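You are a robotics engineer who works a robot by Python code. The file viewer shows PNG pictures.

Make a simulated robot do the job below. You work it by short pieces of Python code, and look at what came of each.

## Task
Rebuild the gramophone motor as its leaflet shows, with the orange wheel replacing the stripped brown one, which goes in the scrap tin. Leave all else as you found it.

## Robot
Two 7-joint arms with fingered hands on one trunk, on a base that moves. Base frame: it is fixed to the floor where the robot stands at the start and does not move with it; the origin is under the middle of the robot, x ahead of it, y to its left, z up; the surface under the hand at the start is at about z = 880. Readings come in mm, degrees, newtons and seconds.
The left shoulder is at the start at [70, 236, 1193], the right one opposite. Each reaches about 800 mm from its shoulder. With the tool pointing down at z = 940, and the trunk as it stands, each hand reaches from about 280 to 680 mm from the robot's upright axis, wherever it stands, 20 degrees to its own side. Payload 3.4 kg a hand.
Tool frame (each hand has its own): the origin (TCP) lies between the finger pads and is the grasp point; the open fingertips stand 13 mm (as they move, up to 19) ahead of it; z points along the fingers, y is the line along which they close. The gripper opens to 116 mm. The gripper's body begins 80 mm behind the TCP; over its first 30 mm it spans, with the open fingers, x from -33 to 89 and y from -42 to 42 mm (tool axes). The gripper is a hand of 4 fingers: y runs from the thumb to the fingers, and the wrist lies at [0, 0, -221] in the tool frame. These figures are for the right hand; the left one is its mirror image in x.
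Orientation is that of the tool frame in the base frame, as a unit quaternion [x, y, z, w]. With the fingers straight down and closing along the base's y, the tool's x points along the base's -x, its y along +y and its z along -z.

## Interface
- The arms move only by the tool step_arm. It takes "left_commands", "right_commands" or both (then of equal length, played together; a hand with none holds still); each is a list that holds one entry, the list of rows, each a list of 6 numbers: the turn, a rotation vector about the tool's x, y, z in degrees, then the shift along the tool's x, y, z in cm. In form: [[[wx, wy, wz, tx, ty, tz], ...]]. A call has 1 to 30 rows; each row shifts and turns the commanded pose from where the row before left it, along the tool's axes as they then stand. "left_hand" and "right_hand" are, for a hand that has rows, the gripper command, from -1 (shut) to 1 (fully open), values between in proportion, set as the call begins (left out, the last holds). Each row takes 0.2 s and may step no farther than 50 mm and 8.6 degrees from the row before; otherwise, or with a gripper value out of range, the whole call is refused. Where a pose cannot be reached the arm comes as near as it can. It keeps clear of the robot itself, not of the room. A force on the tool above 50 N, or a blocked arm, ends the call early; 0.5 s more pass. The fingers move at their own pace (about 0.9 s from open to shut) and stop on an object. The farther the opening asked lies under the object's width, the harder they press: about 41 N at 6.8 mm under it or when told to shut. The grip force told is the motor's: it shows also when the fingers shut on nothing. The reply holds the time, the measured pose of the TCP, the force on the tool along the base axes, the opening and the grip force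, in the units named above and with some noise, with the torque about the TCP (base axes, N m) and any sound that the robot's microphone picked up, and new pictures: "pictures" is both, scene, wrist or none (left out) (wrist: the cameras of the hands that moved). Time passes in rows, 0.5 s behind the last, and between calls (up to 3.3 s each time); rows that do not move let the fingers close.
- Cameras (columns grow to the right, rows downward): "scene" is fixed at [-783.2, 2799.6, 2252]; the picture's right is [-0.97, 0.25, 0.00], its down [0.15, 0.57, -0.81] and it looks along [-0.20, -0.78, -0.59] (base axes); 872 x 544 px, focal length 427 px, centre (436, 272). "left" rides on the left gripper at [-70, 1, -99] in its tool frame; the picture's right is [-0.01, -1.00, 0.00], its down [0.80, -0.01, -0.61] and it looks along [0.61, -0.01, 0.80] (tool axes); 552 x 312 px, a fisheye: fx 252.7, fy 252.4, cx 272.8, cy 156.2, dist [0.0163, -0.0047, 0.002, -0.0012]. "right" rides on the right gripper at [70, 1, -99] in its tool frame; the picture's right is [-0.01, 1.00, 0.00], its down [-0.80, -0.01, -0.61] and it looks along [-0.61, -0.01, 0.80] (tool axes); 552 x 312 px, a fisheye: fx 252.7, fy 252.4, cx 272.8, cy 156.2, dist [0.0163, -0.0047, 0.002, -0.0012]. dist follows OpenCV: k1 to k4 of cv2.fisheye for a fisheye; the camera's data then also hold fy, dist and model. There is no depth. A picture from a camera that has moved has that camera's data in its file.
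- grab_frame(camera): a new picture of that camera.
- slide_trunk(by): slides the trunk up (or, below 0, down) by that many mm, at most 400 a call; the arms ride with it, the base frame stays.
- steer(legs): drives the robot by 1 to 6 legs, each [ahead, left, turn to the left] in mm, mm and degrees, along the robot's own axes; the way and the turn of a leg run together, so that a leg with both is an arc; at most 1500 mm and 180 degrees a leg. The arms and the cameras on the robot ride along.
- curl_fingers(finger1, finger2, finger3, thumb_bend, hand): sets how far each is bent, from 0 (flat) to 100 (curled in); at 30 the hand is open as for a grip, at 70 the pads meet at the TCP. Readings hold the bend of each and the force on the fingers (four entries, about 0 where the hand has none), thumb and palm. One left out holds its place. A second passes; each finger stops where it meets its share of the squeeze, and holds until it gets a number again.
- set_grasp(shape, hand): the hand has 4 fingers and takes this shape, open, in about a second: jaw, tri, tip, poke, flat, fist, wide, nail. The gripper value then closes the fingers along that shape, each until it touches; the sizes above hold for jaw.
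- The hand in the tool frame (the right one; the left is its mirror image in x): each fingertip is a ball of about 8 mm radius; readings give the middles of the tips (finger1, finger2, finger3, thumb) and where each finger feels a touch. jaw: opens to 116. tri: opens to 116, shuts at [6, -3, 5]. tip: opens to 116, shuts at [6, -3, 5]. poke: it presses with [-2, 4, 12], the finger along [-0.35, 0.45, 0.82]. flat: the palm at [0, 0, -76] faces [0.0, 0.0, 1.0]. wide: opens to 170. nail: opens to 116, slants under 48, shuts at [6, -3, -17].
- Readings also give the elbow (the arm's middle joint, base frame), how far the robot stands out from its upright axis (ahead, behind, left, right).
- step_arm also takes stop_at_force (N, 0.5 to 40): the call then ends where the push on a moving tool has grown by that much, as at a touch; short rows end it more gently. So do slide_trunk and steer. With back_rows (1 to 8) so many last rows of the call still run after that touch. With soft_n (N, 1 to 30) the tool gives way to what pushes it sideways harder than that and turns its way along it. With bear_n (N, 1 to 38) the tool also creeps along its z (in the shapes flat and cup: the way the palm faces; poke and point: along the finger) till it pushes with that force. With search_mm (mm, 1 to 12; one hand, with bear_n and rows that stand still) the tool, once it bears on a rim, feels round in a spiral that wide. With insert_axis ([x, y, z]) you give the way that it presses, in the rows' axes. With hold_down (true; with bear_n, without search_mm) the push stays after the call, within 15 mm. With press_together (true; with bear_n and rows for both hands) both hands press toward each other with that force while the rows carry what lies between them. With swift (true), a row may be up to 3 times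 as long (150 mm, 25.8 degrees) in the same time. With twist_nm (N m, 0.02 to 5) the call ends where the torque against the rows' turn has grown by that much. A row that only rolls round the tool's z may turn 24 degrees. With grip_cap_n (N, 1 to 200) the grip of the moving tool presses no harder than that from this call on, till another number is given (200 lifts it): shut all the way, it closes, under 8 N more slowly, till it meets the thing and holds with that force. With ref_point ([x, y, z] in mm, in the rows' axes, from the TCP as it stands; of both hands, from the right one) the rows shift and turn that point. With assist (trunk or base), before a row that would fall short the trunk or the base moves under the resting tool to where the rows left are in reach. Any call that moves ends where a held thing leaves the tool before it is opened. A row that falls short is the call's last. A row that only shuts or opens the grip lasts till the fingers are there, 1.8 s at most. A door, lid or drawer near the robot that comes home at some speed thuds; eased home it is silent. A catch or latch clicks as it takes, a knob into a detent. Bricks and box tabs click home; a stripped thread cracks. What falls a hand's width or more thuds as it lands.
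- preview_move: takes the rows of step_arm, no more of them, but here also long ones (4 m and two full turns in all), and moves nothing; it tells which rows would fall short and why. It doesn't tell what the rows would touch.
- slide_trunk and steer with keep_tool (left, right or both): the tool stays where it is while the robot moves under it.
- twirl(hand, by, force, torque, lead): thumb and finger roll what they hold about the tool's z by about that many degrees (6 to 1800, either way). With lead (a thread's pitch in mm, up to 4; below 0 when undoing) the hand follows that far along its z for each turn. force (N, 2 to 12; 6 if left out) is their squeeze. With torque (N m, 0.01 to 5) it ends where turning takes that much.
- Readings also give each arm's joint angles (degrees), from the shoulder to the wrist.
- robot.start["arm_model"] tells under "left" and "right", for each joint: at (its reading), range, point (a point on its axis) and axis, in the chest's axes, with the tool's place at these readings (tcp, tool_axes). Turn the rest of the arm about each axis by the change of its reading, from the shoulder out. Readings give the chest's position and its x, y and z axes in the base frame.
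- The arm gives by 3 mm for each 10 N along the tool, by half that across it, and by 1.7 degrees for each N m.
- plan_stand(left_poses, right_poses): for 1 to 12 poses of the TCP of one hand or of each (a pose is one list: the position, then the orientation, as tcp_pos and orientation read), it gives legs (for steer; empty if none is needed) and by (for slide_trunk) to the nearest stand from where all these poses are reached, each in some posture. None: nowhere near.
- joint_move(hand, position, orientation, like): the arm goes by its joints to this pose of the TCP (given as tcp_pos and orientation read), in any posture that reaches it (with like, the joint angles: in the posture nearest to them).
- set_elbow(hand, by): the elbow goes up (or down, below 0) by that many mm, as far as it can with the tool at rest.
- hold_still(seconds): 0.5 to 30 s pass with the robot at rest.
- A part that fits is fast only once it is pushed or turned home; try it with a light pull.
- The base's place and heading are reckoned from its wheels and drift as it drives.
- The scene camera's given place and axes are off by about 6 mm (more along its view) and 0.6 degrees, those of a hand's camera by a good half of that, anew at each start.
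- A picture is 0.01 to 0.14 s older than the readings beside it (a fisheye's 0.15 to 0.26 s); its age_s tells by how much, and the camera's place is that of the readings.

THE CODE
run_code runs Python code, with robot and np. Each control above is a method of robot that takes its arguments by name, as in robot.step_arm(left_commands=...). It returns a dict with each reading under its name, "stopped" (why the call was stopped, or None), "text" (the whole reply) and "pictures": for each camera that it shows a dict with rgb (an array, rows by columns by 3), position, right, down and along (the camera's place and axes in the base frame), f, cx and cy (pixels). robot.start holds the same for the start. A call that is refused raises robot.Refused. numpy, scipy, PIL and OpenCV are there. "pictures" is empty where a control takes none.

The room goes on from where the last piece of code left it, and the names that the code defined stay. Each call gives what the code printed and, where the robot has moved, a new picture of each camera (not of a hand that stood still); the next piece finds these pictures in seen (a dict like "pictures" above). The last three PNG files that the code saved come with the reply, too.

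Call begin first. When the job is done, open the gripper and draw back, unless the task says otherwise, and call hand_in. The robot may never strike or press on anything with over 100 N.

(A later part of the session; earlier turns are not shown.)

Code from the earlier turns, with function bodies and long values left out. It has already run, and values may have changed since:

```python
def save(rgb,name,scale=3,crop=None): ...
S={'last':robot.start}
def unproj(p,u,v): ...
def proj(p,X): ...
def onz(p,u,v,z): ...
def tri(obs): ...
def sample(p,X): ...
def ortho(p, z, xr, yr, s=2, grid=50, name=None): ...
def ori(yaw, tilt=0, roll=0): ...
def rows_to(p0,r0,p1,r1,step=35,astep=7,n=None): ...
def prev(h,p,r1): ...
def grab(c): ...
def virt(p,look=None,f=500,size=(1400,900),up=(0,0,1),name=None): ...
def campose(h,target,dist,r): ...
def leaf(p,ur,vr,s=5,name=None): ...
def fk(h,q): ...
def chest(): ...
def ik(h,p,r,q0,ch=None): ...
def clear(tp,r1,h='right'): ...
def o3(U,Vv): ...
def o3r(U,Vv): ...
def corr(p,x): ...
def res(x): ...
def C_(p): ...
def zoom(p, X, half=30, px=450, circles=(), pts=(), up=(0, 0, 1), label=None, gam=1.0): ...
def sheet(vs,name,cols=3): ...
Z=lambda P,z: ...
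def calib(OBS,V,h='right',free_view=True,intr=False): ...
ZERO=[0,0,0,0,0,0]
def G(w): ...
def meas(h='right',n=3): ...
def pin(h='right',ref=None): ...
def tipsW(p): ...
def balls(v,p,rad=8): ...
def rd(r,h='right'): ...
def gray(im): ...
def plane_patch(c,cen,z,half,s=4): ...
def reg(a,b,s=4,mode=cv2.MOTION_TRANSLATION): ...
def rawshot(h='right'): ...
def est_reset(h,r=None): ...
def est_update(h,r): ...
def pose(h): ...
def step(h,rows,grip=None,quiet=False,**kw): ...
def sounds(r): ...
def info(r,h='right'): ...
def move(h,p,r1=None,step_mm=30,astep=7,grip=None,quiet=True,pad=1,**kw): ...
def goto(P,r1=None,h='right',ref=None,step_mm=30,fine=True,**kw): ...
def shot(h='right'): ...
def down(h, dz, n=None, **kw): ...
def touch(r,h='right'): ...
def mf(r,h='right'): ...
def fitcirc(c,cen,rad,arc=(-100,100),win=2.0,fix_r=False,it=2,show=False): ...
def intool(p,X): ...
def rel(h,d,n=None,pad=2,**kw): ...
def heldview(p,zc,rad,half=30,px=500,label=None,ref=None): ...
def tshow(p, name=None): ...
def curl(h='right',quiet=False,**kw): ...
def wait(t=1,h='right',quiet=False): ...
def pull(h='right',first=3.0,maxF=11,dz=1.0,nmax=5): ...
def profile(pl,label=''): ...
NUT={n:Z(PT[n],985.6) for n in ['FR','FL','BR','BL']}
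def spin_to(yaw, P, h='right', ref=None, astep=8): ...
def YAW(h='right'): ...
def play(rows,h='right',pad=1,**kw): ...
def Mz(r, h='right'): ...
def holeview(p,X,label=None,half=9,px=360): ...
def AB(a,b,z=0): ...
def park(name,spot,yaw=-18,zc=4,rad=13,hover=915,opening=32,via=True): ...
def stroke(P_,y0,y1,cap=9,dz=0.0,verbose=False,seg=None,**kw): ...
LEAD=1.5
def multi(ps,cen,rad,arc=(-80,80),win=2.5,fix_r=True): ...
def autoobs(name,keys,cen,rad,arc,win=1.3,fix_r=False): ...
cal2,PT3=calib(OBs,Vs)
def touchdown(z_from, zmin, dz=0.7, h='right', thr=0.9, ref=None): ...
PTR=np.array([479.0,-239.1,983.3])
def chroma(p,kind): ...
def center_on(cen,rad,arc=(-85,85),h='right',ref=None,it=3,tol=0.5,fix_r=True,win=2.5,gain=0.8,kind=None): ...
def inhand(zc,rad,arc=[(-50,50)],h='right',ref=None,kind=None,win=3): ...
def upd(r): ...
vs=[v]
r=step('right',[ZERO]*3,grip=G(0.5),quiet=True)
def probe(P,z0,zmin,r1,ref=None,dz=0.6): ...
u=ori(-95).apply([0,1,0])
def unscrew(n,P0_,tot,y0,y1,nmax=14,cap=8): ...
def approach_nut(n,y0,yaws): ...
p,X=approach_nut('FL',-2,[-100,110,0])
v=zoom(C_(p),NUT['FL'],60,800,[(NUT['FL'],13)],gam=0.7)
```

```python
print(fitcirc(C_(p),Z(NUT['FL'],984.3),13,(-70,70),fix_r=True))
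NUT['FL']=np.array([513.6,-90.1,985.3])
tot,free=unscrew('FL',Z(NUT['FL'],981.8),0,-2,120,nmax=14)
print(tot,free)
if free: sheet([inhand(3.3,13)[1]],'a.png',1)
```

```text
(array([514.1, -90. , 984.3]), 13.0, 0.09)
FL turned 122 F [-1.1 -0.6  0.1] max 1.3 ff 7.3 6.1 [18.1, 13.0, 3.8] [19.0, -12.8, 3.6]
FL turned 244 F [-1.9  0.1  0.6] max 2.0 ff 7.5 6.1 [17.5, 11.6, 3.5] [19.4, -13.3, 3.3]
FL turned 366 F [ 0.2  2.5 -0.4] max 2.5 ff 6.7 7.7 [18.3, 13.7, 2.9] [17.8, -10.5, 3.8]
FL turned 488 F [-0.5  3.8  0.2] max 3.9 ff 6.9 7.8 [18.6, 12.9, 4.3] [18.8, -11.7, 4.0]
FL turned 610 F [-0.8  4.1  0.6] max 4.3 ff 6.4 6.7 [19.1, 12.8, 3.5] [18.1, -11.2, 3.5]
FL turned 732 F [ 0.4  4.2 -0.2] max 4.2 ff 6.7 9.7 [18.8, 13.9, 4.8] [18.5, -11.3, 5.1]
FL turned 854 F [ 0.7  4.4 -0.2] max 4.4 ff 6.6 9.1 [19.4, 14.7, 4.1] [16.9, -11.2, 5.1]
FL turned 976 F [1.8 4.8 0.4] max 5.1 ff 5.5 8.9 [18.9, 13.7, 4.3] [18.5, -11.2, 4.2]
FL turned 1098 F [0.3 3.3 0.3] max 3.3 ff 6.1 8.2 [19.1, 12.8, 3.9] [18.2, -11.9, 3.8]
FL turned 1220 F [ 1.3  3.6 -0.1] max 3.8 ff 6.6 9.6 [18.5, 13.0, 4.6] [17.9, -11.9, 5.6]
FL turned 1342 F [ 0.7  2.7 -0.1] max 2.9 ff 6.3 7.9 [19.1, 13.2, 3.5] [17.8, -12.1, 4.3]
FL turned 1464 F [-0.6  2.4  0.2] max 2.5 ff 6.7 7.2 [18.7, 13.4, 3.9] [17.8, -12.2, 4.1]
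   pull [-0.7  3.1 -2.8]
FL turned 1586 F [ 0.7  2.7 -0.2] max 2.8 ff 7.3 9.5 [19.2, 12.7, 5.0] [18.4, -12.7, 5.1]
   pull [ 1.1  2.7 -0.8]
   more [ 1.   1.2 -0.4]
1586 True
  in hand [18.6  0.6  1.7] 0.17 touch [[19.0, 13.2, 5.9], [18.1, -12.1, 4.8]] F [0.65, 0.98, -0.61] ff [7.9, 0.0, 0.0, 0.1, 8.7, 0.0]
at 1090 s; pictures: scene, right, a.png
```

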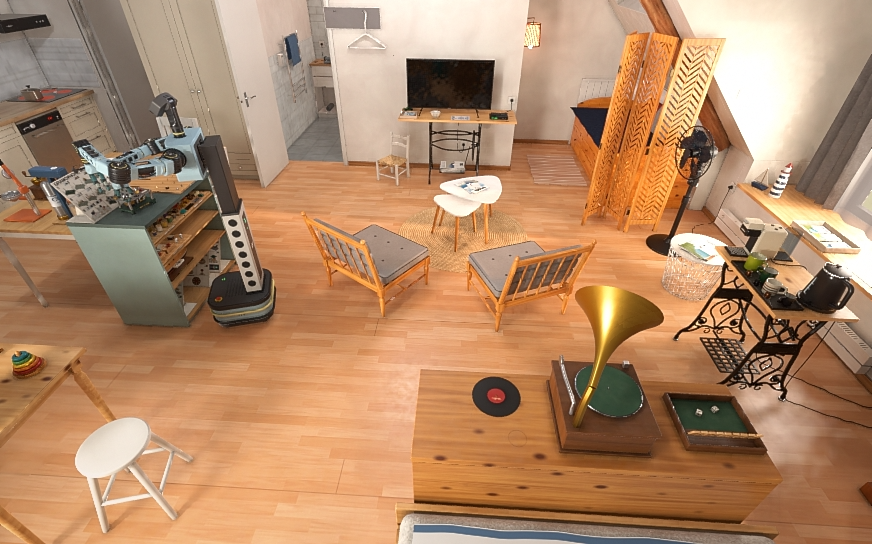

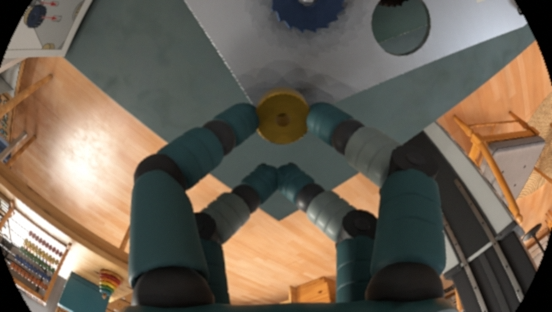

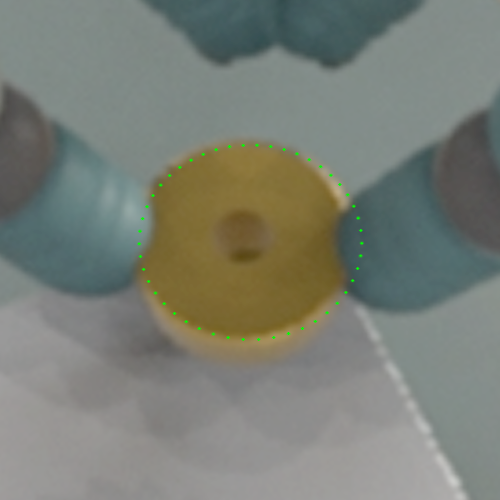

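```python
def lift_off(n=3,dz=3,cap=4):
    step('right',[ZERO],grip_cap_n=cap,quiet=True)
    for k in range(n):
        r=rel('right',[0,0,dz],n=2); F=mf(r); print(F)
        if F[2]<-3: raise RuntimeError('still held')
        if np.linalg.norm(F[:2])>1.2: rel('right',[F[0]*0.2,F[1]*0.2,0],n=1,pad=0)
lift_off()
p,v,x=inhand(3.3,13,kind='gold'); assert abs(x[0]-19)<2.5
rel('right',[0,0,35],n=3,pad=0)
play(spin_to(20,[470,-200,1035]),pad=0)
vs=[v]+park('n3',AB(415,-440),zc=3); sheet(vs,'a.png',3)
```

```text
[ 0.2  0.7 -0.3]
[-0.1 -0.1 -0.2]
[ 0.5 -0.  -0.4]
  in hand [19.4  1.1  1.7] 0.09 touch [[18.8, 12.8, 5.3], [18.2, -12.8, 4.5]] F [-0.04, -0.1, -0.41] ff [4.2, 0.0, 0.0, 0.0, 4.1, 0.1]
  in hand [21.1  1.8  2. ] 0.05 touch [[18.3, 13.6, 5.6], [18.3, -11.3, 6.1]] F [-0.32, 0.21, -0.04] ff [4.0, 0.1, 0.0, 0.1, 4.0, 0.1]
r t 1110.6 pos [279.0, -553.3, 908.4] yaw -17.7 F [0.6, 1.5, 1.2] M [0.02, 0.01, 0.02] w 12.9 gf 4.1 ff [4.4, 0.0, 0.1, 0.0, 3.9, 0.1] stop stopped in row 10 (right hand): the force on the tool changed by as much as was asked; the commanded pose now lies on the row's line, as far along as the tool got
   ! stopped in row 10 (right hand): the force on the tool changed by as much as was asked; the commanded pose now lies on the row's line, as far along as the tool got
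touch at [ 260.9 -547.5  903.4]
n3 parked [ 259.1 -545.4  906.4] 12.13 0.04
at 1115 s; pictures: scene, right, a.png
```

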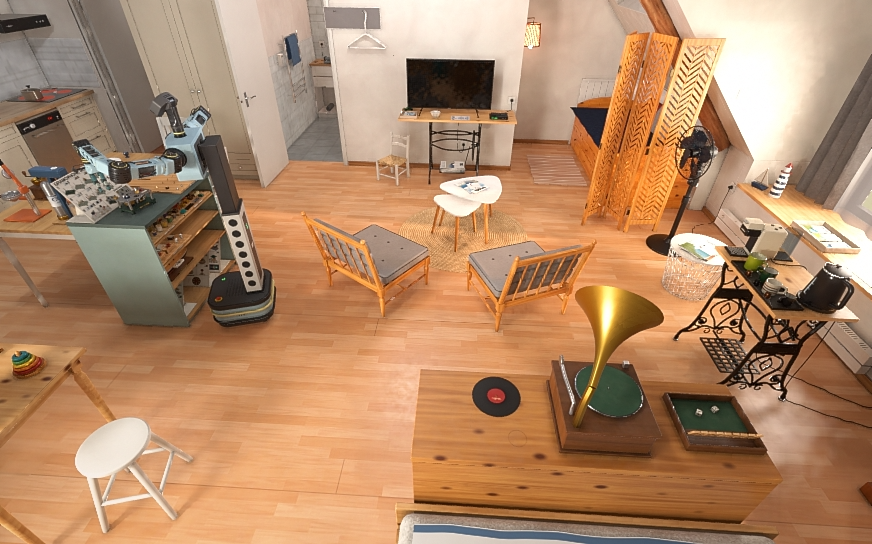

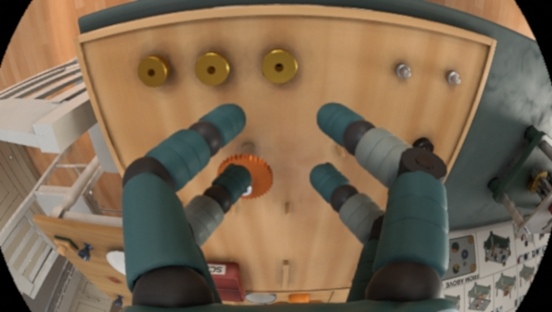

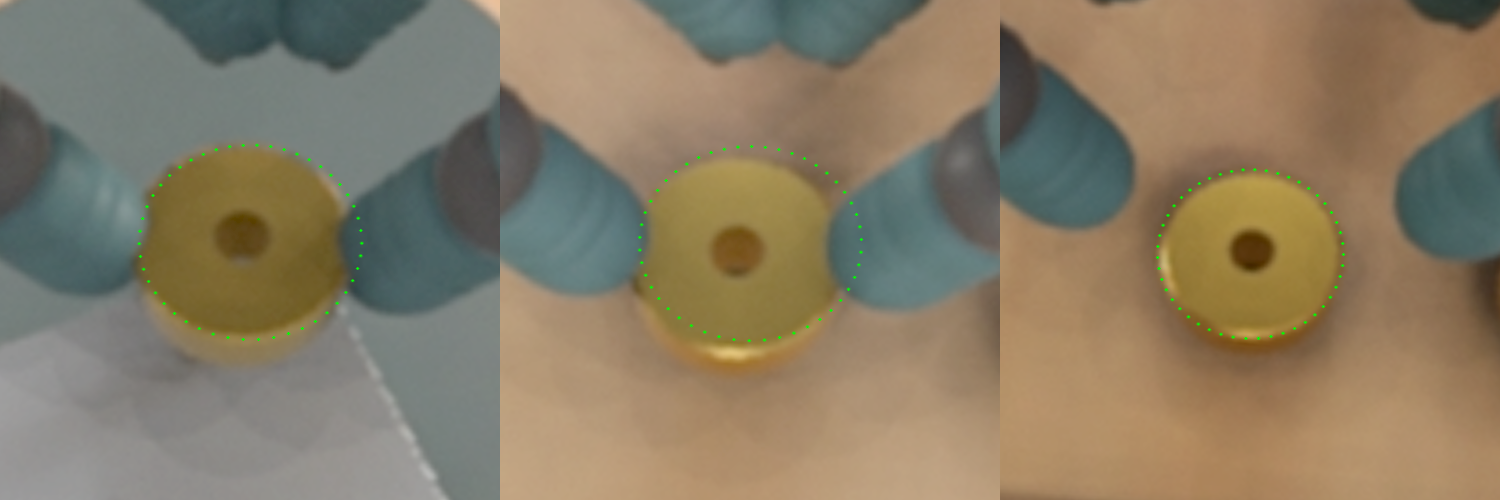

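```python
goto([400,-380,1040],ori(-18),fine=False,pad=0)
upd(robot.set_grasp(shape='nail',hand='right')); r=step('right',[ZERO]*4,grip=G(41),grip_cap_n=10,quiet=True); print(r['right_fingertips'])
PN=np.array([19,0,-17.5]); RA=np.array([531,-142.8,980.5])
ps=[]
for y in (-60,30,120):
    play(spin_to(y,Z(RA,1030),ref=PN),pad=1); ps.append(shot())
def multi(ps,cen,rad,arc=(-80,80),win=2.5,fix_r=True,kind=None):
    cen=np.array(cen,float)
    for it in range(3):
        A=np.zeros((3,3)); b=np.zeros(3); out=[]
        for p in ps:
            c=C_(p); X,rr,e=fitcirc(chroma(c,kind) if kind else c,cen,rad,arc,win=win,fix_r=fix_r); d=X-c['position']; d/=np.linalg.norm(d)
            M=np.eye(3)-np.outer(d,d); A+=M; b+=M@X; out.append((np.round(X[:2],1).tolist(),rr,e))
        cen=np.linalg.solve(A,b)
    print('multi',cen,out); return cen
X=multi(ps,RA,15.6,(-88,88),kind='blue',fix_r=False); RAV=ps
print(S['last']['right_joint angles'])
ortho(C_(ps[0]),978,(505,575),(-185,-115),10,grid=10,name='b.png')
goto(Z(X,995),ori(120),ref=PN,step_mm=10)
p,X1=center_on(RA,15.6,arc=(-70,70),ref=PN,kind='blue')
v=zoom(C_(p),RA,60,800,[(X1,15.6)],gam=0.7); sheet([v],'a.png',1)
```

```text
[[19.2, 27.2, -15.0], [-18.2, 27.3, -15.9], [-19.5, -27.1, -16.2], [18.6, -25.5, -16.2]]
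multi [ 531.  -143.1  982. ] [([531.4, -142.7], 14.96, 0.2), ([531.2, -143.2], 15.05, 0.26), ([530.5, -143.4], 14.52, 0.22)]
[72.4, 30.1, -79.9, 83.3, 74.8, -89.1, -157.6]
  seen at [ 530.4 -142.6  980.5] r 15.6 fit 0.25 off [-1.08, 0.86, 0.0] pinch z 995.3
  seen at [ 530.7 -142.6  980.5] r 15.6 fit 0.24 off [-0.48, -0.39, 0.0] pinch z 995.4
  seen at [ 530.6 -142.5  980.5] r 15.6 fit 0.23 off [-0.49, -0.26, 0.0] pinch z 995.4
at 1136 s; pictures: scene, right, b.png, a.png
```

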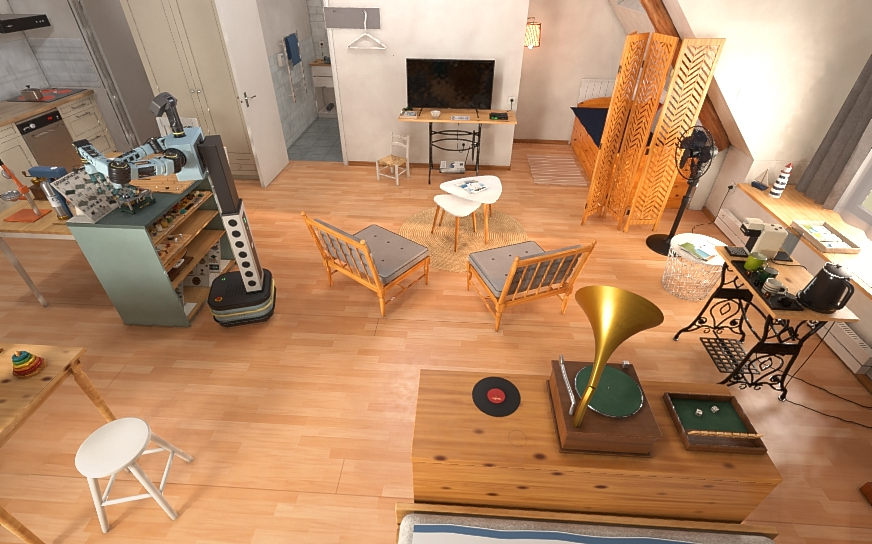

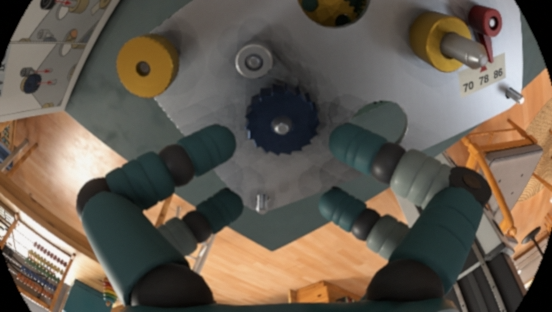

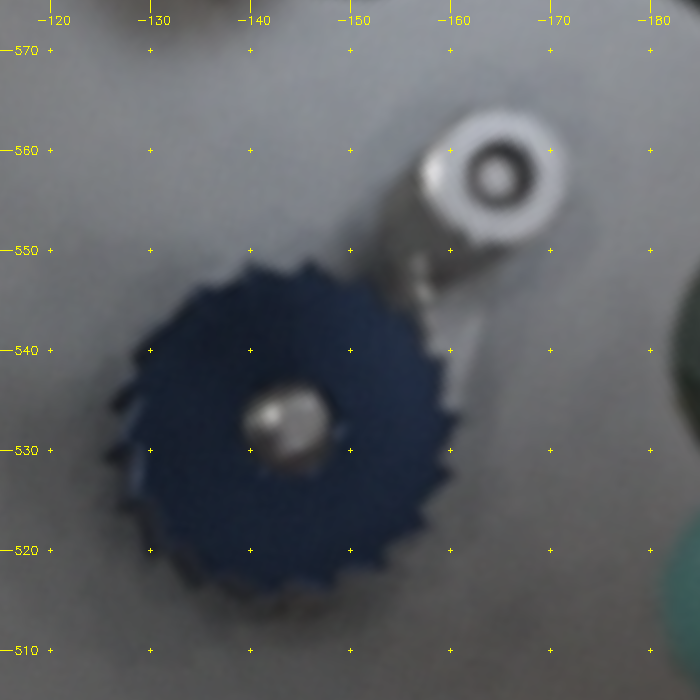

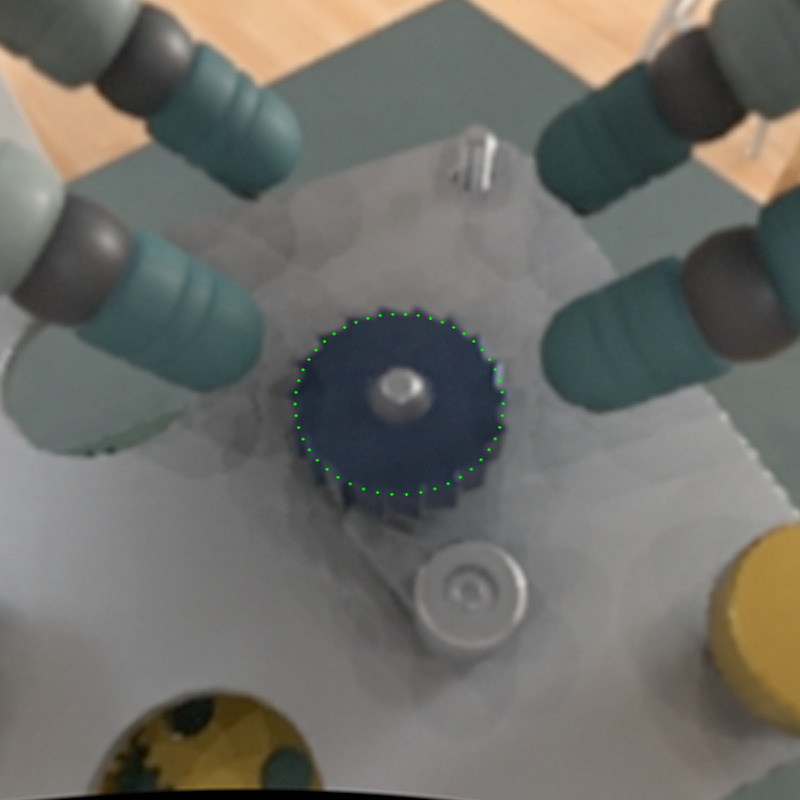

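```python
r=down('right',9,n=4,stop_at_force=2.5,quiet=True)
touchdown(pin(ref=PN)[2],978,dz=0.8,ref=PN,thr=1.5)
p,v,x=inhand(0,15.6,[(-70,70)],ref=PN,kind='blue')
r=step('right',[ZERO]*8,grip=-1,grip_cap_n=5,bear_n=3); print(pin(ref=PN),r.get('right_touch'),r['right_fingertips'])
p=shot(); print(S['last']['right_mean force'],S['last'].get('right_touch'),S['last']['right_fingertips'])
sheet([v,heldview(p,0,15.6,ref=PN)],'a.png',2)
```

```text
touch at [ 530.1 -142.3  982.5] [ 0.2 -0.5  1.1] [1.3, 0.0, 0.1, 0.0, 0.0, 0.0] [[19.3, 26.9, -5.5], None, None, None]
  in hand [ 22.    0.1 -17.5] 0.22 touch [[18.7, 26.1, -5.7], [-18.0, -25.6, -5.5]] F [0.02, -0.38, 1.04] ff [0.7, 0.0, 0.4, 0.1, 0.0, 0.0]
r t 1145.1 pos [520.4, -126.0, 963.8] yaw 119.7 F [-0.21, 0.62, 2.56] M [-0.08, -0.07, 0.03] w 17.8 gf 5.2 ff [5.8, 0.0, 0.1, 0.0, 6.8, 0.1] stop None
[ 529.8 -142.5  981.3] [[20.0, 15.8, -16.6], None, None, [21.5, -16.2, -14.7]] [[19.3, 20.8, -17.7], [-18.7, 6.3, -18.0], [-18.8, -6.2, -19.3], [19.0, -21.3, -17.8]]
[0.33, 0.28, 3.81] [[19.8, 15.4, -16.2], None, None, [20.8, -16.2, -15.6]] [[19.3, 20.8, -17.7], [-18.7, 6.3, -18.0], [-18.8, -6.2, -19.3], [19.0, -21.3, -17.8]]
at 1146 s; pictures: scene, right, a.png
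```

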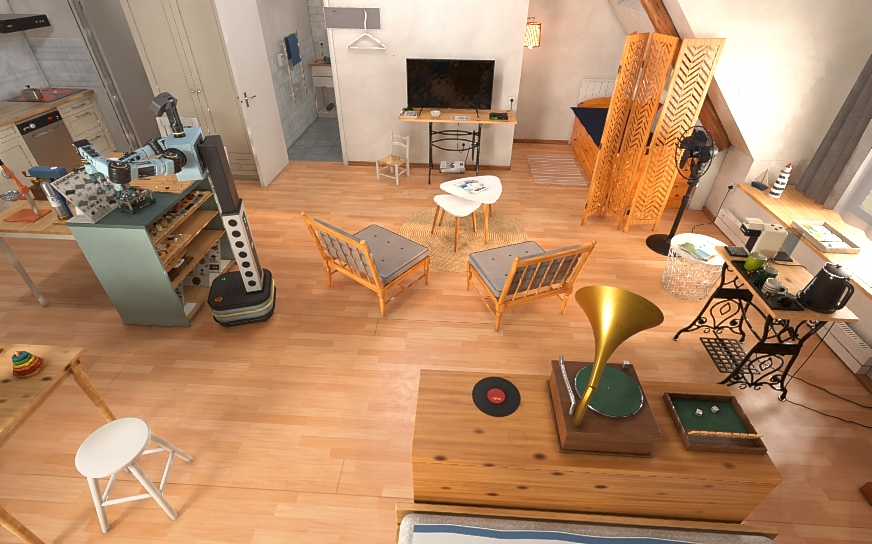

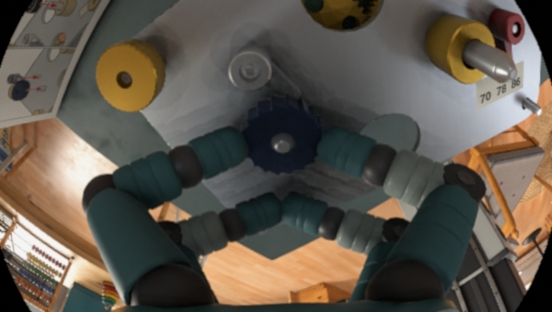

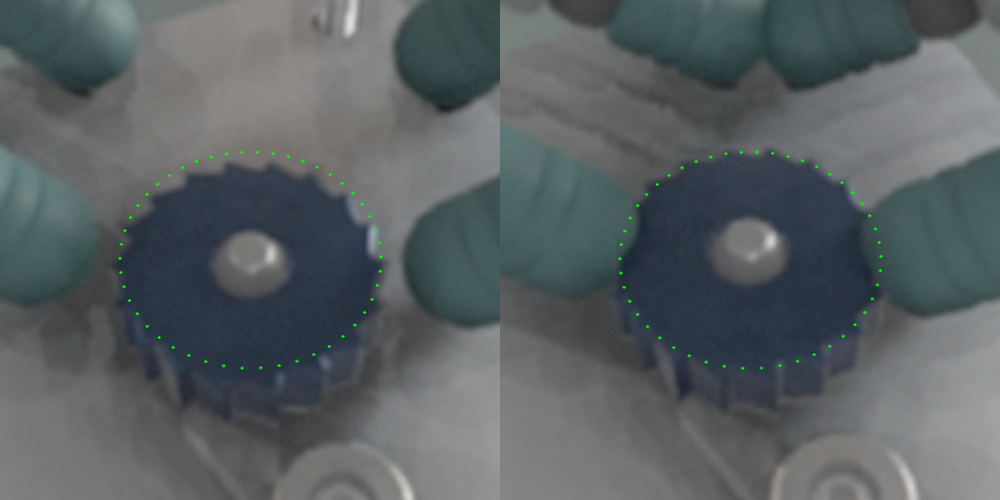

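```python
for k in range(6):
    r=rel('right',[0,0,1.2],n=1,pad=2); print(mf(r),r['right_finger forces'],r.get('right_touch'),r['right_fingertips'][0],r['right_fingertips'][3])
    if mf(r)[2]<-4 or r['stopped'] or 'pop' in r['text']: break
p,v,x=inhand(0,15.6,[(-50,50)],ref=PN,kind='blue'); sheet([v],'a.png',1)
```

```text
[-0.2  0.8  0.5] [3.5, 0.0, 0.0, 0.0, 4.3, 0.0] [[20.3, 14.8, -18.0], None, None, [19.8, -16.8, -17.2]] [19.3, 20.8, -17.7] [19.0, -21.3, -17.8]
[-0.   0.5 -0.1] [2.7, 0.1, 0.1, 0.1, 2.8, 0.0] [[19.9, 14.6, -16.9], None, None, [20.5, -15.2, -17.4]] [19.0, 21.2, -17.6] [19.2, -22.5, -17.0]
[0.  0.6 0.5] [2.4, 0.0, 0.0, 0.0, 2.5, 0.0] [[20.2, 15.2, -18.1], None, None, [20.5, -16.2, -16.1]] [19.0, 21.2, -17.6] [19.2, -22.5, -17.0]
[-0.1  0.7 -0.2] [2.3, 0.0, 0.1, 0.0, 2.3, 0.0] [[20.4, 14.9, -16.0], None, None, [20.0, -15.9, -15.1]] [19.0, 21.2, -17.6] [19.2, -22.5, -17.0]
[-0.4  0.5 -0.6] [1.7, 0.1, 0.0, 0.1, 1.6, 0.1] [[20.4, 15.1, -14.3], None, None, [20.1, -16.1, -13.9]] [18.2, 19.4, -17.9] [19.6, -21.8, -16.9]
[-1.  -0.1  0.6] [1.3, 0.1, 0.0, 0.0, 0.7, 0.1] [[20.4, 15.4, -13.1], None, None, [20.0, -14.8, -12.8]] [18.2, 19.4, -17.9] [18.5, -20.6, -17.6]
  in hand [ 18.9   0.5 -17.5] 0.27 touch [[19.8, 16.2, -11.9], [19.9, -14.0, -12.3]] F [-0.66, 0.17, 1.32] ff [1.4, 0.1, 0.1, 0.1, 1.1, 0.1]
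at 1150 s; pictures: scene, right, a.png
```

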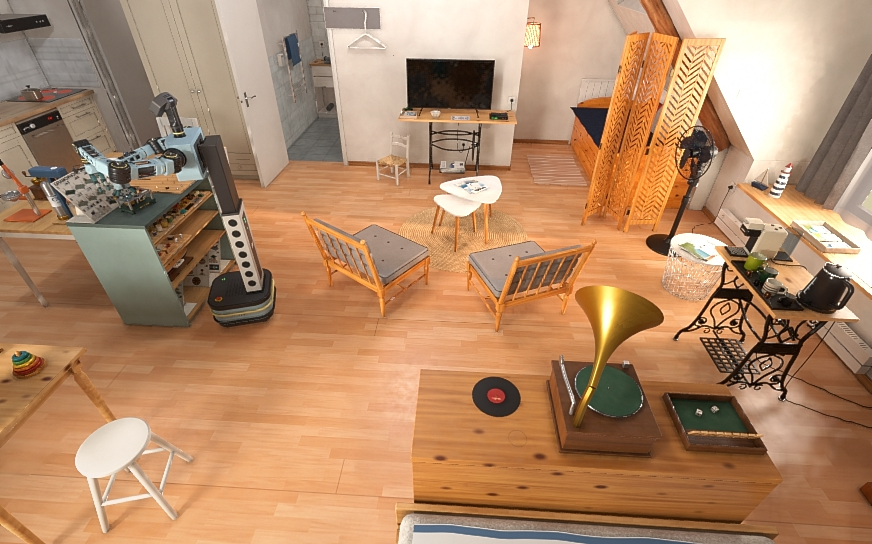

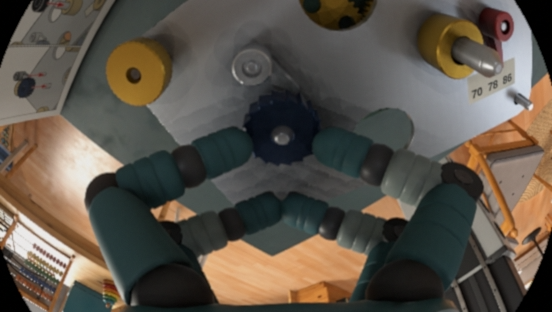

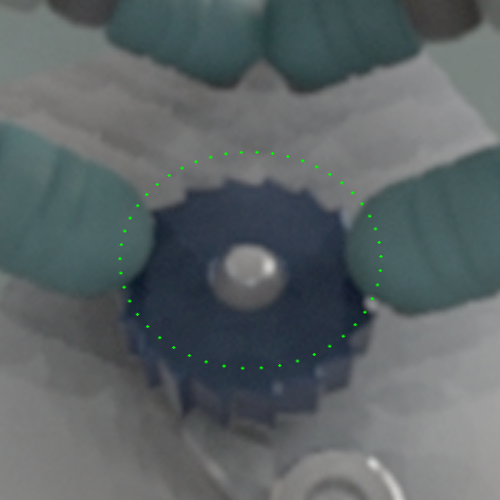

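```python
step('right',[ZERO]*3,grip=G(40),quiet=True)
goto(Z(RA,990),ori(120),ref=PN)
p,X1=center_on(Z(RA,981.5),15.3,arc=(-70,70),ref=PN,kind='blue',it=2)
touchdown(pin(ref=PN)[2],978,dz=1.2,ref=PN,thr=1.5)
r=step('right',[ZERO]*8,grip=-1,grip_cap_n=6,bear_n=4); print(pin(ref=PN),r.get('right_touch'),r['right_fingertips'])
r=step('right',[ZERO]*3,grip=-1,grip_cap_n=16); print(pin(ref=PN),r.get('right_touch'),r['right_fingertips'])
p=shot(); vs=[heldview(p,0,15.6,ref=PN)]
r=step('right',[[0,0,0,0,0,-0.55]]); print(r['right_contact_force'],r.get('right_touch'),r['right_fingertips'])
p=shot(); vs.append(heldview(p,0,15.6,ref=PN)); print(S['last']['right_mean force'],S['last'].get('right_touch'),S['last']['right_finger forces'])
sheet(vs,'a.png',2)
```

```text
seen at [ 529.5 -142.4  981.5] r 15.3 fit 0.26 off [-1.58, 0.42, 0.0] pinch z 990.6
  seen at [ 530.4 -143.2  981.5] r 15.3 fit 0.28 off [0.02, -0.91, 0.0] pinch z 989.8
  touch at [ 530.2 -142.3  981.4] [-0.1  0.2  3.2] [1.3, 0.6, 0.1, 0.0, 1.2, 0.0] [[18.4, 24.7, -7.2], [-19.2, 25.2, -7.4], None, [23.4, -25.5, -7.0]]
r t 1162.6 pos [521.2, -125.1, 962.7] yaw 120.1 F [0.24, 0.31, 2.8] M [-0.02, -0.03, -0.03] w 18.7 gf 6.3 ff [5.6, 0.0, 0.1, 0.1, 5.9, 0.1] stop None
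[ 530.7 -141.5  980.2] [[19.9, 16.2, -15.8], None, None, [20.6, -15.4, -15.7]] [[19.1, 20.4, -18.0], [-18.3, 6.8, -18.5], [-18.3, -6.0, -19.6], [18.5, -21.6, -17.7]]
r t 1163.7 pos [520.9, -124.8, 962.5] yaw 120.0 F [-0.77, 1.0, 1.49] M [-0.08, 0.02, 0.0] w 17.4 gf 16.1 ff [13.9, 0.0, 0.0, 0.0, 12.2, 0.1] stop None
[ 530.7 -141.5  980.2] [[20.9, 15.2, -17.8], None, None, [20.2, -16.1, -19.0]] [[18.8, 19.8, -18.7], [-18.8, 5.3, -19.2], [-18.9, -4.6, -19.4], [18.7, -20.5, -19.4]]
r t 1165.0 pos [520.7, -124.8, 963.6] yaw 120.1 F [-0.5, 2.8, -7.9] M [0.07, 0.08, 0.03] w 16.4 gf 16.2 ff [11.6, 0.0, 0.0, 0.1, 12.3, 0.1] stop None
[-0.5, 2.8, -7.9] [[19.8, 14.9, -17.9], None, None, [20.1, -15.2, -18.6]] [[18.8, 19.8, -18.7], [-18.8, 5.3, -19.2], [-18.9, -4.6, -19.4], [18.9, -20.0, -17.6]]
[-0.38, 3.1, -7.04] [[20.7, 14.9, -17.9], None, None, [19.9, -15.4, -17.5]] [11.4, 0.1, 0.0, 0.0, 12.5, 0.1]
at 1166 s; pictures: scene, right, a.png
```

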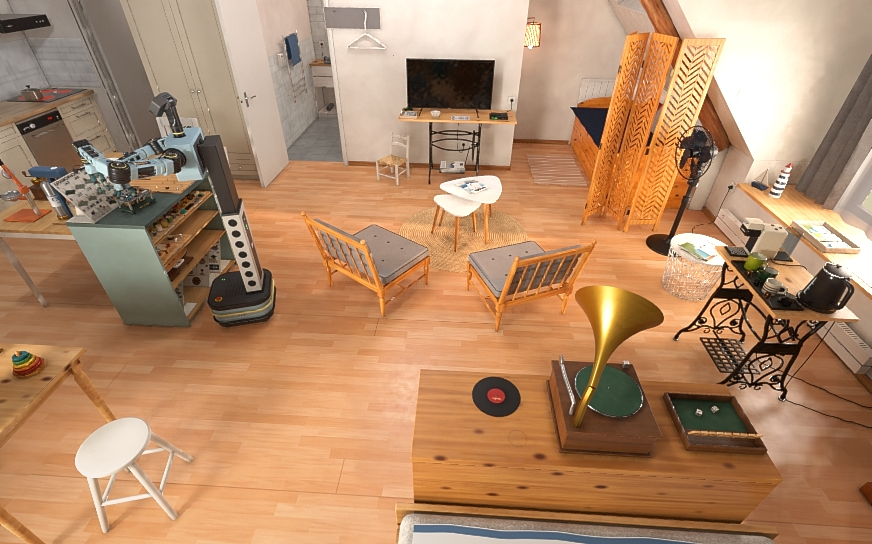

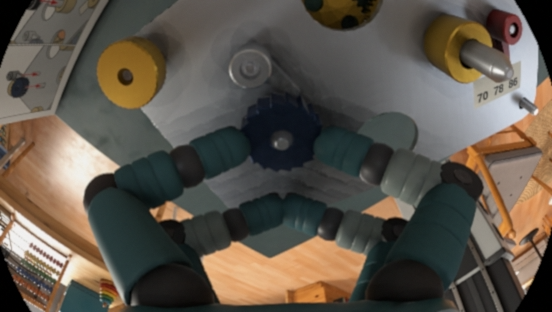

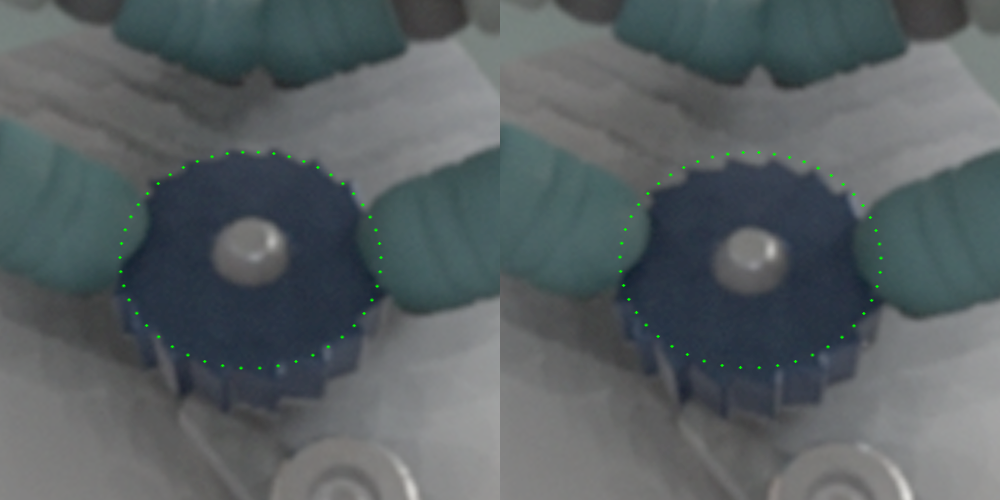

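```python
for k in range(3):
    r=step('right',[[0,0,0,0.03,0,-0.15]]); print(r['right_contact_force'],r.get('right_touch'))
    if 'pop' in r['text'] or r['right_contact_force'][2]>-3 or r['right_contact_force'][2]<-14: break
p=shot(); vs=[heldview(p,0,15.6,ref=PN)]; print(S['last']['right_mean force'],S['last'].get('right_touch'),S['last']['right_finger forces'])
sheet(vs,'a.png',1)
```

```text
r t 1166.3 pos [521.0, -125.4, 969.5] yaw 120.1 F [-2.5, 1.7, -0.4] M [-0.03, -0.01, -0.01] w 14.5 gf 15.9 ff [13.5, 0.1, 0.1, 0.1, 10.9, 0.0] stop None
[-2.5, 1.7, -0.4] [[19.9, 15.0, -11.4], None, None, [20.6, -16.1, -12.3]]
[-2.15, 2.74, 0.58] [[19.8, 14.9, -11.7], None, None, [20.7, -15.1, -11.4]] [13.7, 0.0, 0.0, 0.1, 12.5, 0.1]
at 1167 s; pictures: scene, right, a.png
```

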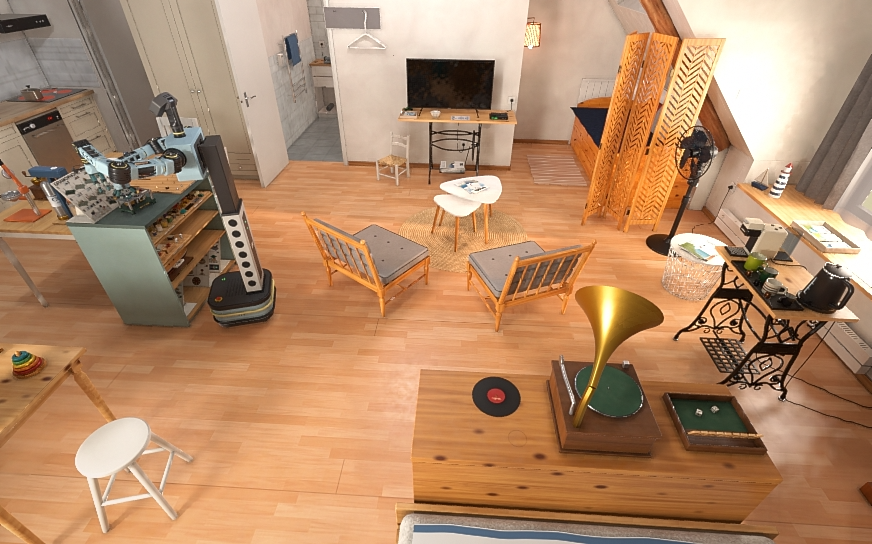

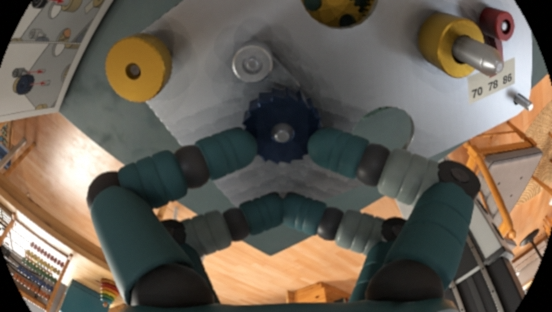

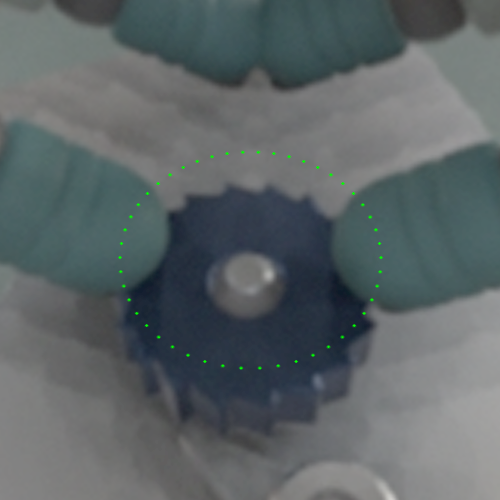

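```python
for k in range(4):
    r=step('right',[[0,0,0,0,0,-0.15]]); print(r['right_contact_force'],r.get('right_touch'),r['right_fingertips'][0],r['right_fingertips'][3])
    if 'pop' in r['text'] or r['stopped'] or r['right_contact_force'][2]>2 or r['right_contact_force'][2]<-14: break
p=shot(); vs=[heldview(p,0,15.6,ref=PN)]; print(S['last']['right_mean force'],S['last'].get('right_touch'),S['last']['right_finger forces'])
sheet(vs,'a.png',1)
```

```text
r t 1167.2 pos [521.3, -125.2, 970.0] yaw 120.1 F [-1.6, 2.8, -0.7] M [-0.03, -0.04, 0.03] w 13.7 gf 16.1 ff [12.6, 0.1, 0.0, 0.1, 11.8, 0.0] stop None
[-1.6, 2.8, -0.7] [[19.8, 14.8, -11.5], None, None, [21.5, -14.9, -11.4]] [19.3, 18.2, -19.3] [19.0, -17.5, -19.1]
r t 1167.5 pos [522.0, -126.0, 971.1] yaw 120.1 F [-2.9, 3.1, -2.8] M [0.05, -0.03, 0.01] w 13.2 gf 16.2 ff [11.8, 0.1, 0.1, 0.0, 10.8, 0.0] stop None
[-2.9, 3.1, -2.8] [[19.3, 16.1, -10.4], None, None, [21.2, -14.8, -10.6]] [19.6, 18.1, -17.7] [19.0, -17.5, -19.1]
r t 1168.1 pos [521.6, -124.1, 970.5] yaw 120.1 F [-2.6, 3.4, -6.2] M [0.04, 0.04, -0.02] w 12.3 gf 16.3 ff [10.7, 0.0, 0.0, 0.0, 9.5, 0.0] stop None
[-2.6, 3.4, -6.2] [[19.8, 15.1, -9.0], None, None, [21.6, -15.1, -10.0]] [19.6, 18.1, -17.7] [18.4, -18.2, -17.9]
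r t 1168.5 pos [520.6, -125.5, 971.9] yaw 120.1 F [-3.0, 2.1, -6.3] M [0.14, 0.06, -0.04] w 11.3 gf 15.9 ff [11.0, 0.0, 0.0, 0.1, 9.5, 0.1] stop None
[-3.0, 2.1, -6.3] [[19.7, 15.3, -9.0], None, None, [22.0, -15.9, -9.7]] [18.8, 17.0, -17.3] [18.4, -18.2, -17.9]
[-3.25, 2.62, -7.79] [[19.4, 15.3, -8.8], None, None, [21.8, -16.4, -8.3]] [12.0, 0.0, 0.1, 0.0, 10.5, 0.1]
at 1169 s; pictures: scene, a.png
```

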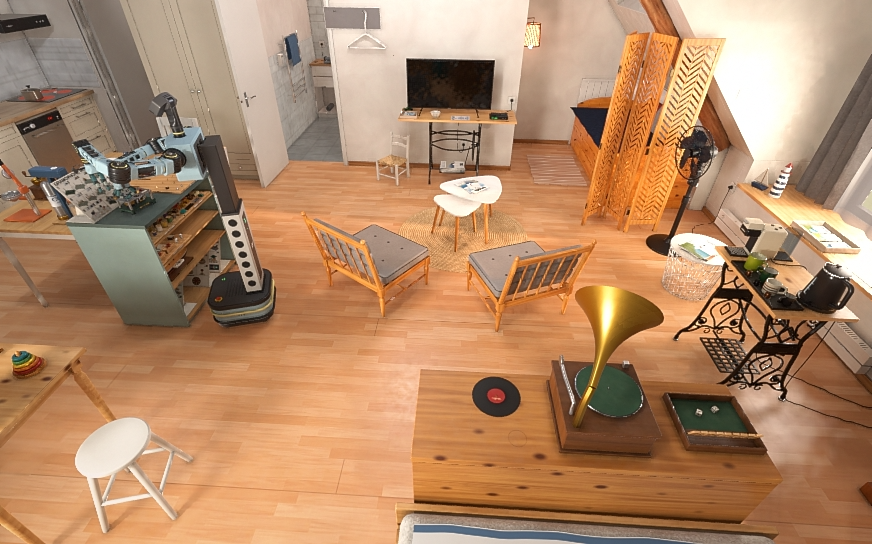

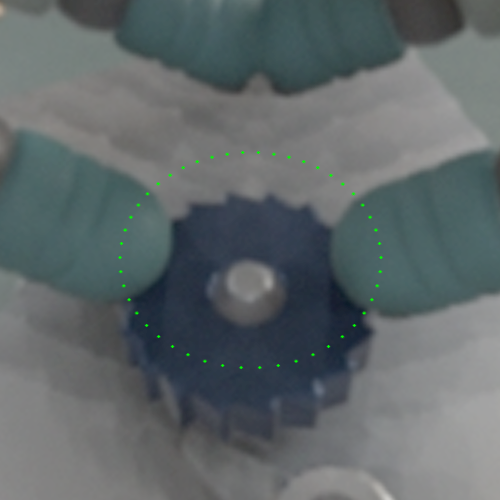

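```python
for k in range(4):
    r=step('right',[[0,0,0,-0.02,0,-0.1]],grip_cap_n=22); print(r['right_contact_force'],r.get('right_touch'),r['right_fingertips'][0],r['right_fingertips'][3])
    if 'pop' in r['text'] or r['stopped'] or r['right_contact_force'][2]>-2 or r['right_contact_force'][2]<-12.5: break
p=shot(); vs=[heldview(p,0,15.6,ref=PN)]; print(S['last']['right_mean force'],S['last'].get('right_touch'),S['last']['right_finger forces'])
sheet(vs,'a.png',1)
```

```text
r t 1169.7 pos [522.1, -124.9, 975.9] yaw 120.1 F [0.1, 0.6, -0.6] M [0.02, 0.04, 0.0] w 10.6 gf 22.0 ff [18.8, 0.0, 0.1, 0.1, 18.6, 0.0] stop None
   ! heard: pop
[0.1, 0.6, -0.6] [[20.0, 15.7, -8.8], None, None, [21.7, -15.7, -9.5]] [18.8, 17.0, -17.3] [18.9, -18.4, -17.8]
[-0.75, 0.93, -0.79] [[20.2, 14.5, -7.7], None, None, [22.7, -15.6, -9.3]] [19.1, 0.1, 0.0, 0.0, 18.9, 0.0]
at 1170 s; pictures: scene, right, a.png
```

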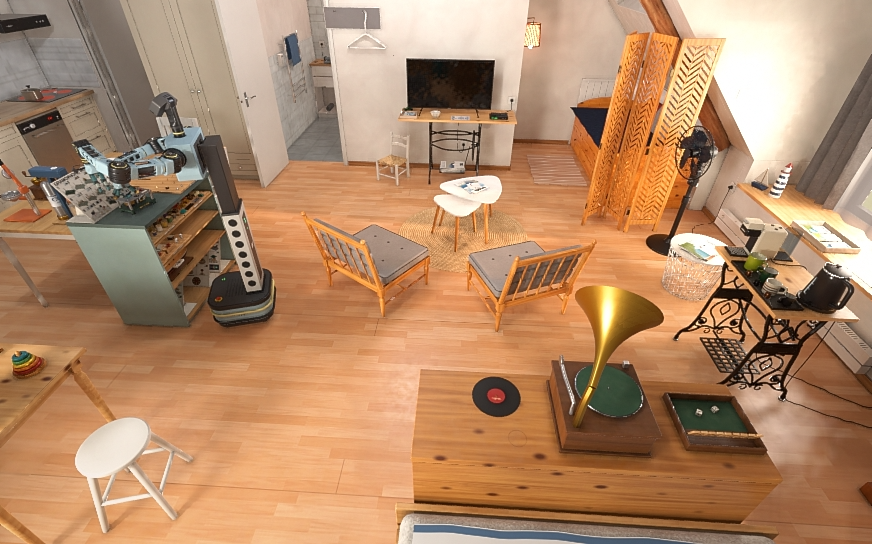

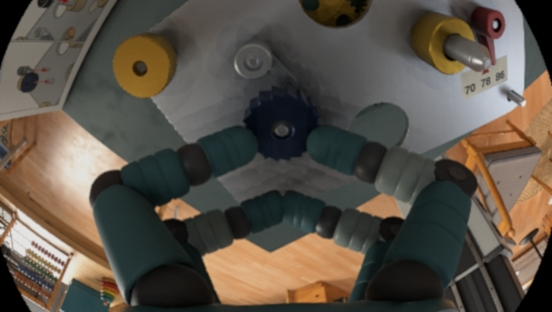

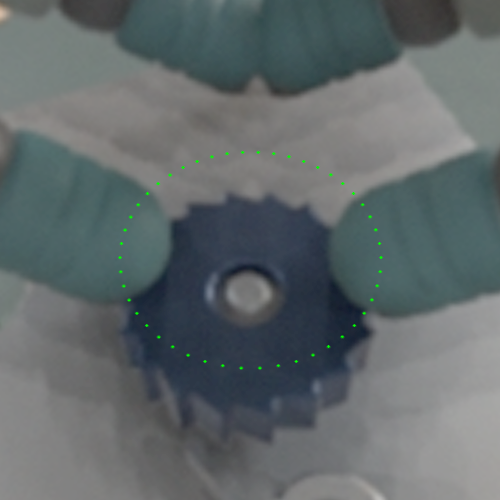

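```python
r=step('right',[ZERO],grip_cap_n=9,quiet=True)
vs=[]
for k in range(2):
    r=rel('right',[0,0,5],n=2,pad=1); print(mf(r),r['right_finger forces'],r.get('right_touch'))
    p=shot(); vs.append(heldview(p,-7.5,15.6,ref=PN))
sheet(vs,'a.png',2)
```

```text
[-0.1  0.3 -0.6] [8.4, 0.0, 0.1, 0.0, 8.4, 0.0] [[20.3, 14.9, -9.2], None, None, [21.5, -16.0, -8.4]]
[-0.3 -0.4 -0.2] [8.3, 0.0, 0.0, 0.1, 8.2, 0.0] [[19.7, 15.0, -9.0], None, None, [22.5, -15.6, -8.8]]
at 1174 s; pictures: scene, right, a.png
```

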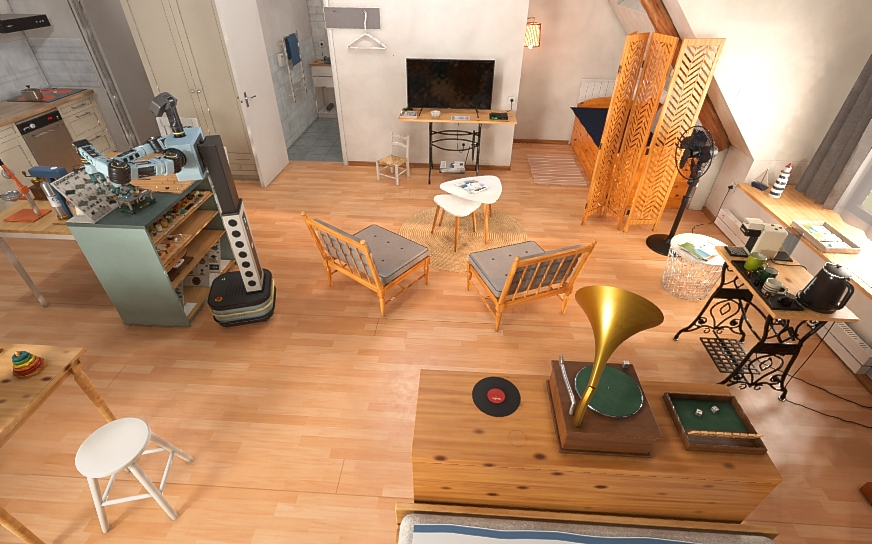

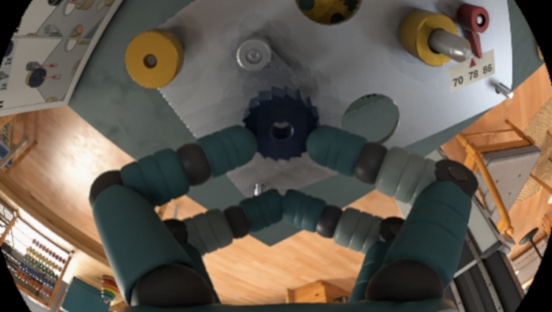

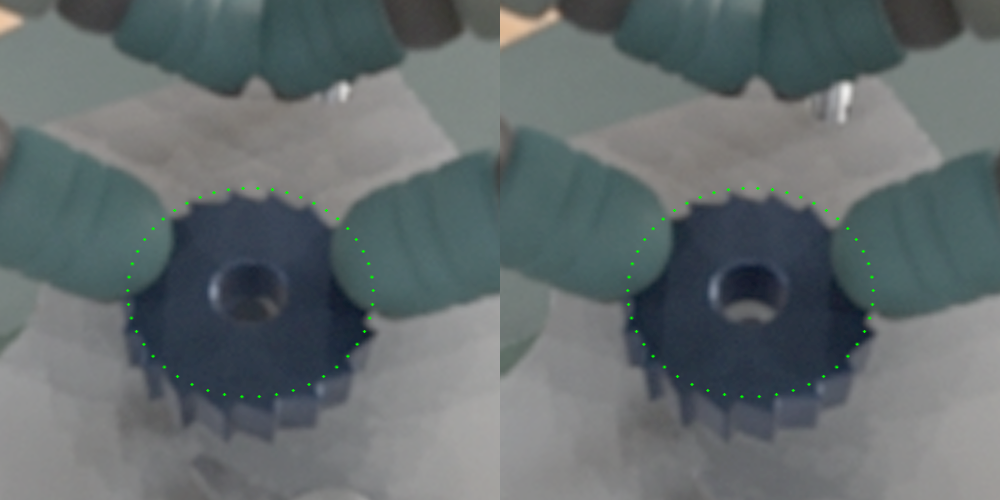

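```python
HRr=np.array([20.3,0.3,-10]); spot=AB(445,-188)
rel('right',[0,0,45],n=4,pad=0)
play(spin_to(72,Z(spot,1040),ref=HRr,astep=5),pad=0)
p=shot(); vs=[heldview(p,-7.5,15.6,ref=PN)]
goto(Z(spot,985),ori(72),ref=HRr,step_mm=15,fine=False,pad=0,stop_at_force=3)
goto(Z(spot,905),ori(72),ref=HRr,step_mm=15,stop_at_force=3)
p=shot(); vs.append(heldview(p,-7.5,15.6,ref=PN)); print(S['last']['right_joint angles'])
r=down('right',18,n=12,stop_at_force=1.8); print(pin(ref=HRr))
p=shot(); vs.append(heldview(p,-7.5,15.6,ref=PN)); sheet(vs,'a.png',3)
```

```text
[48.9, 70.0, -82.2, 113.2, 63.5, -67.4, -114.4]
r t 1187.7 pos [373.0, -297.3, 880.7] yaw 72.0 F [0.1, 0.3, -0.9] M [0.01, 0.0, -0.02] w 10.5 gf 9.1 ff [8.0, 0.1, 0.0, 0.1, 8.2, 0.0] stop stopped in row 12 (right hand): the force on the tool changed by as much as was asked; the commanded pose now lies on the row's line, as far along as the tool got
   ! stopped in row 12 (right hand): the force on the tool changed by as much as was asked; the commanded pose now lies on the row's line, as far along as the tool got
[ 366.4 -316.5  890.7]
at 1188 s; pictures: scene, right, a.png
```

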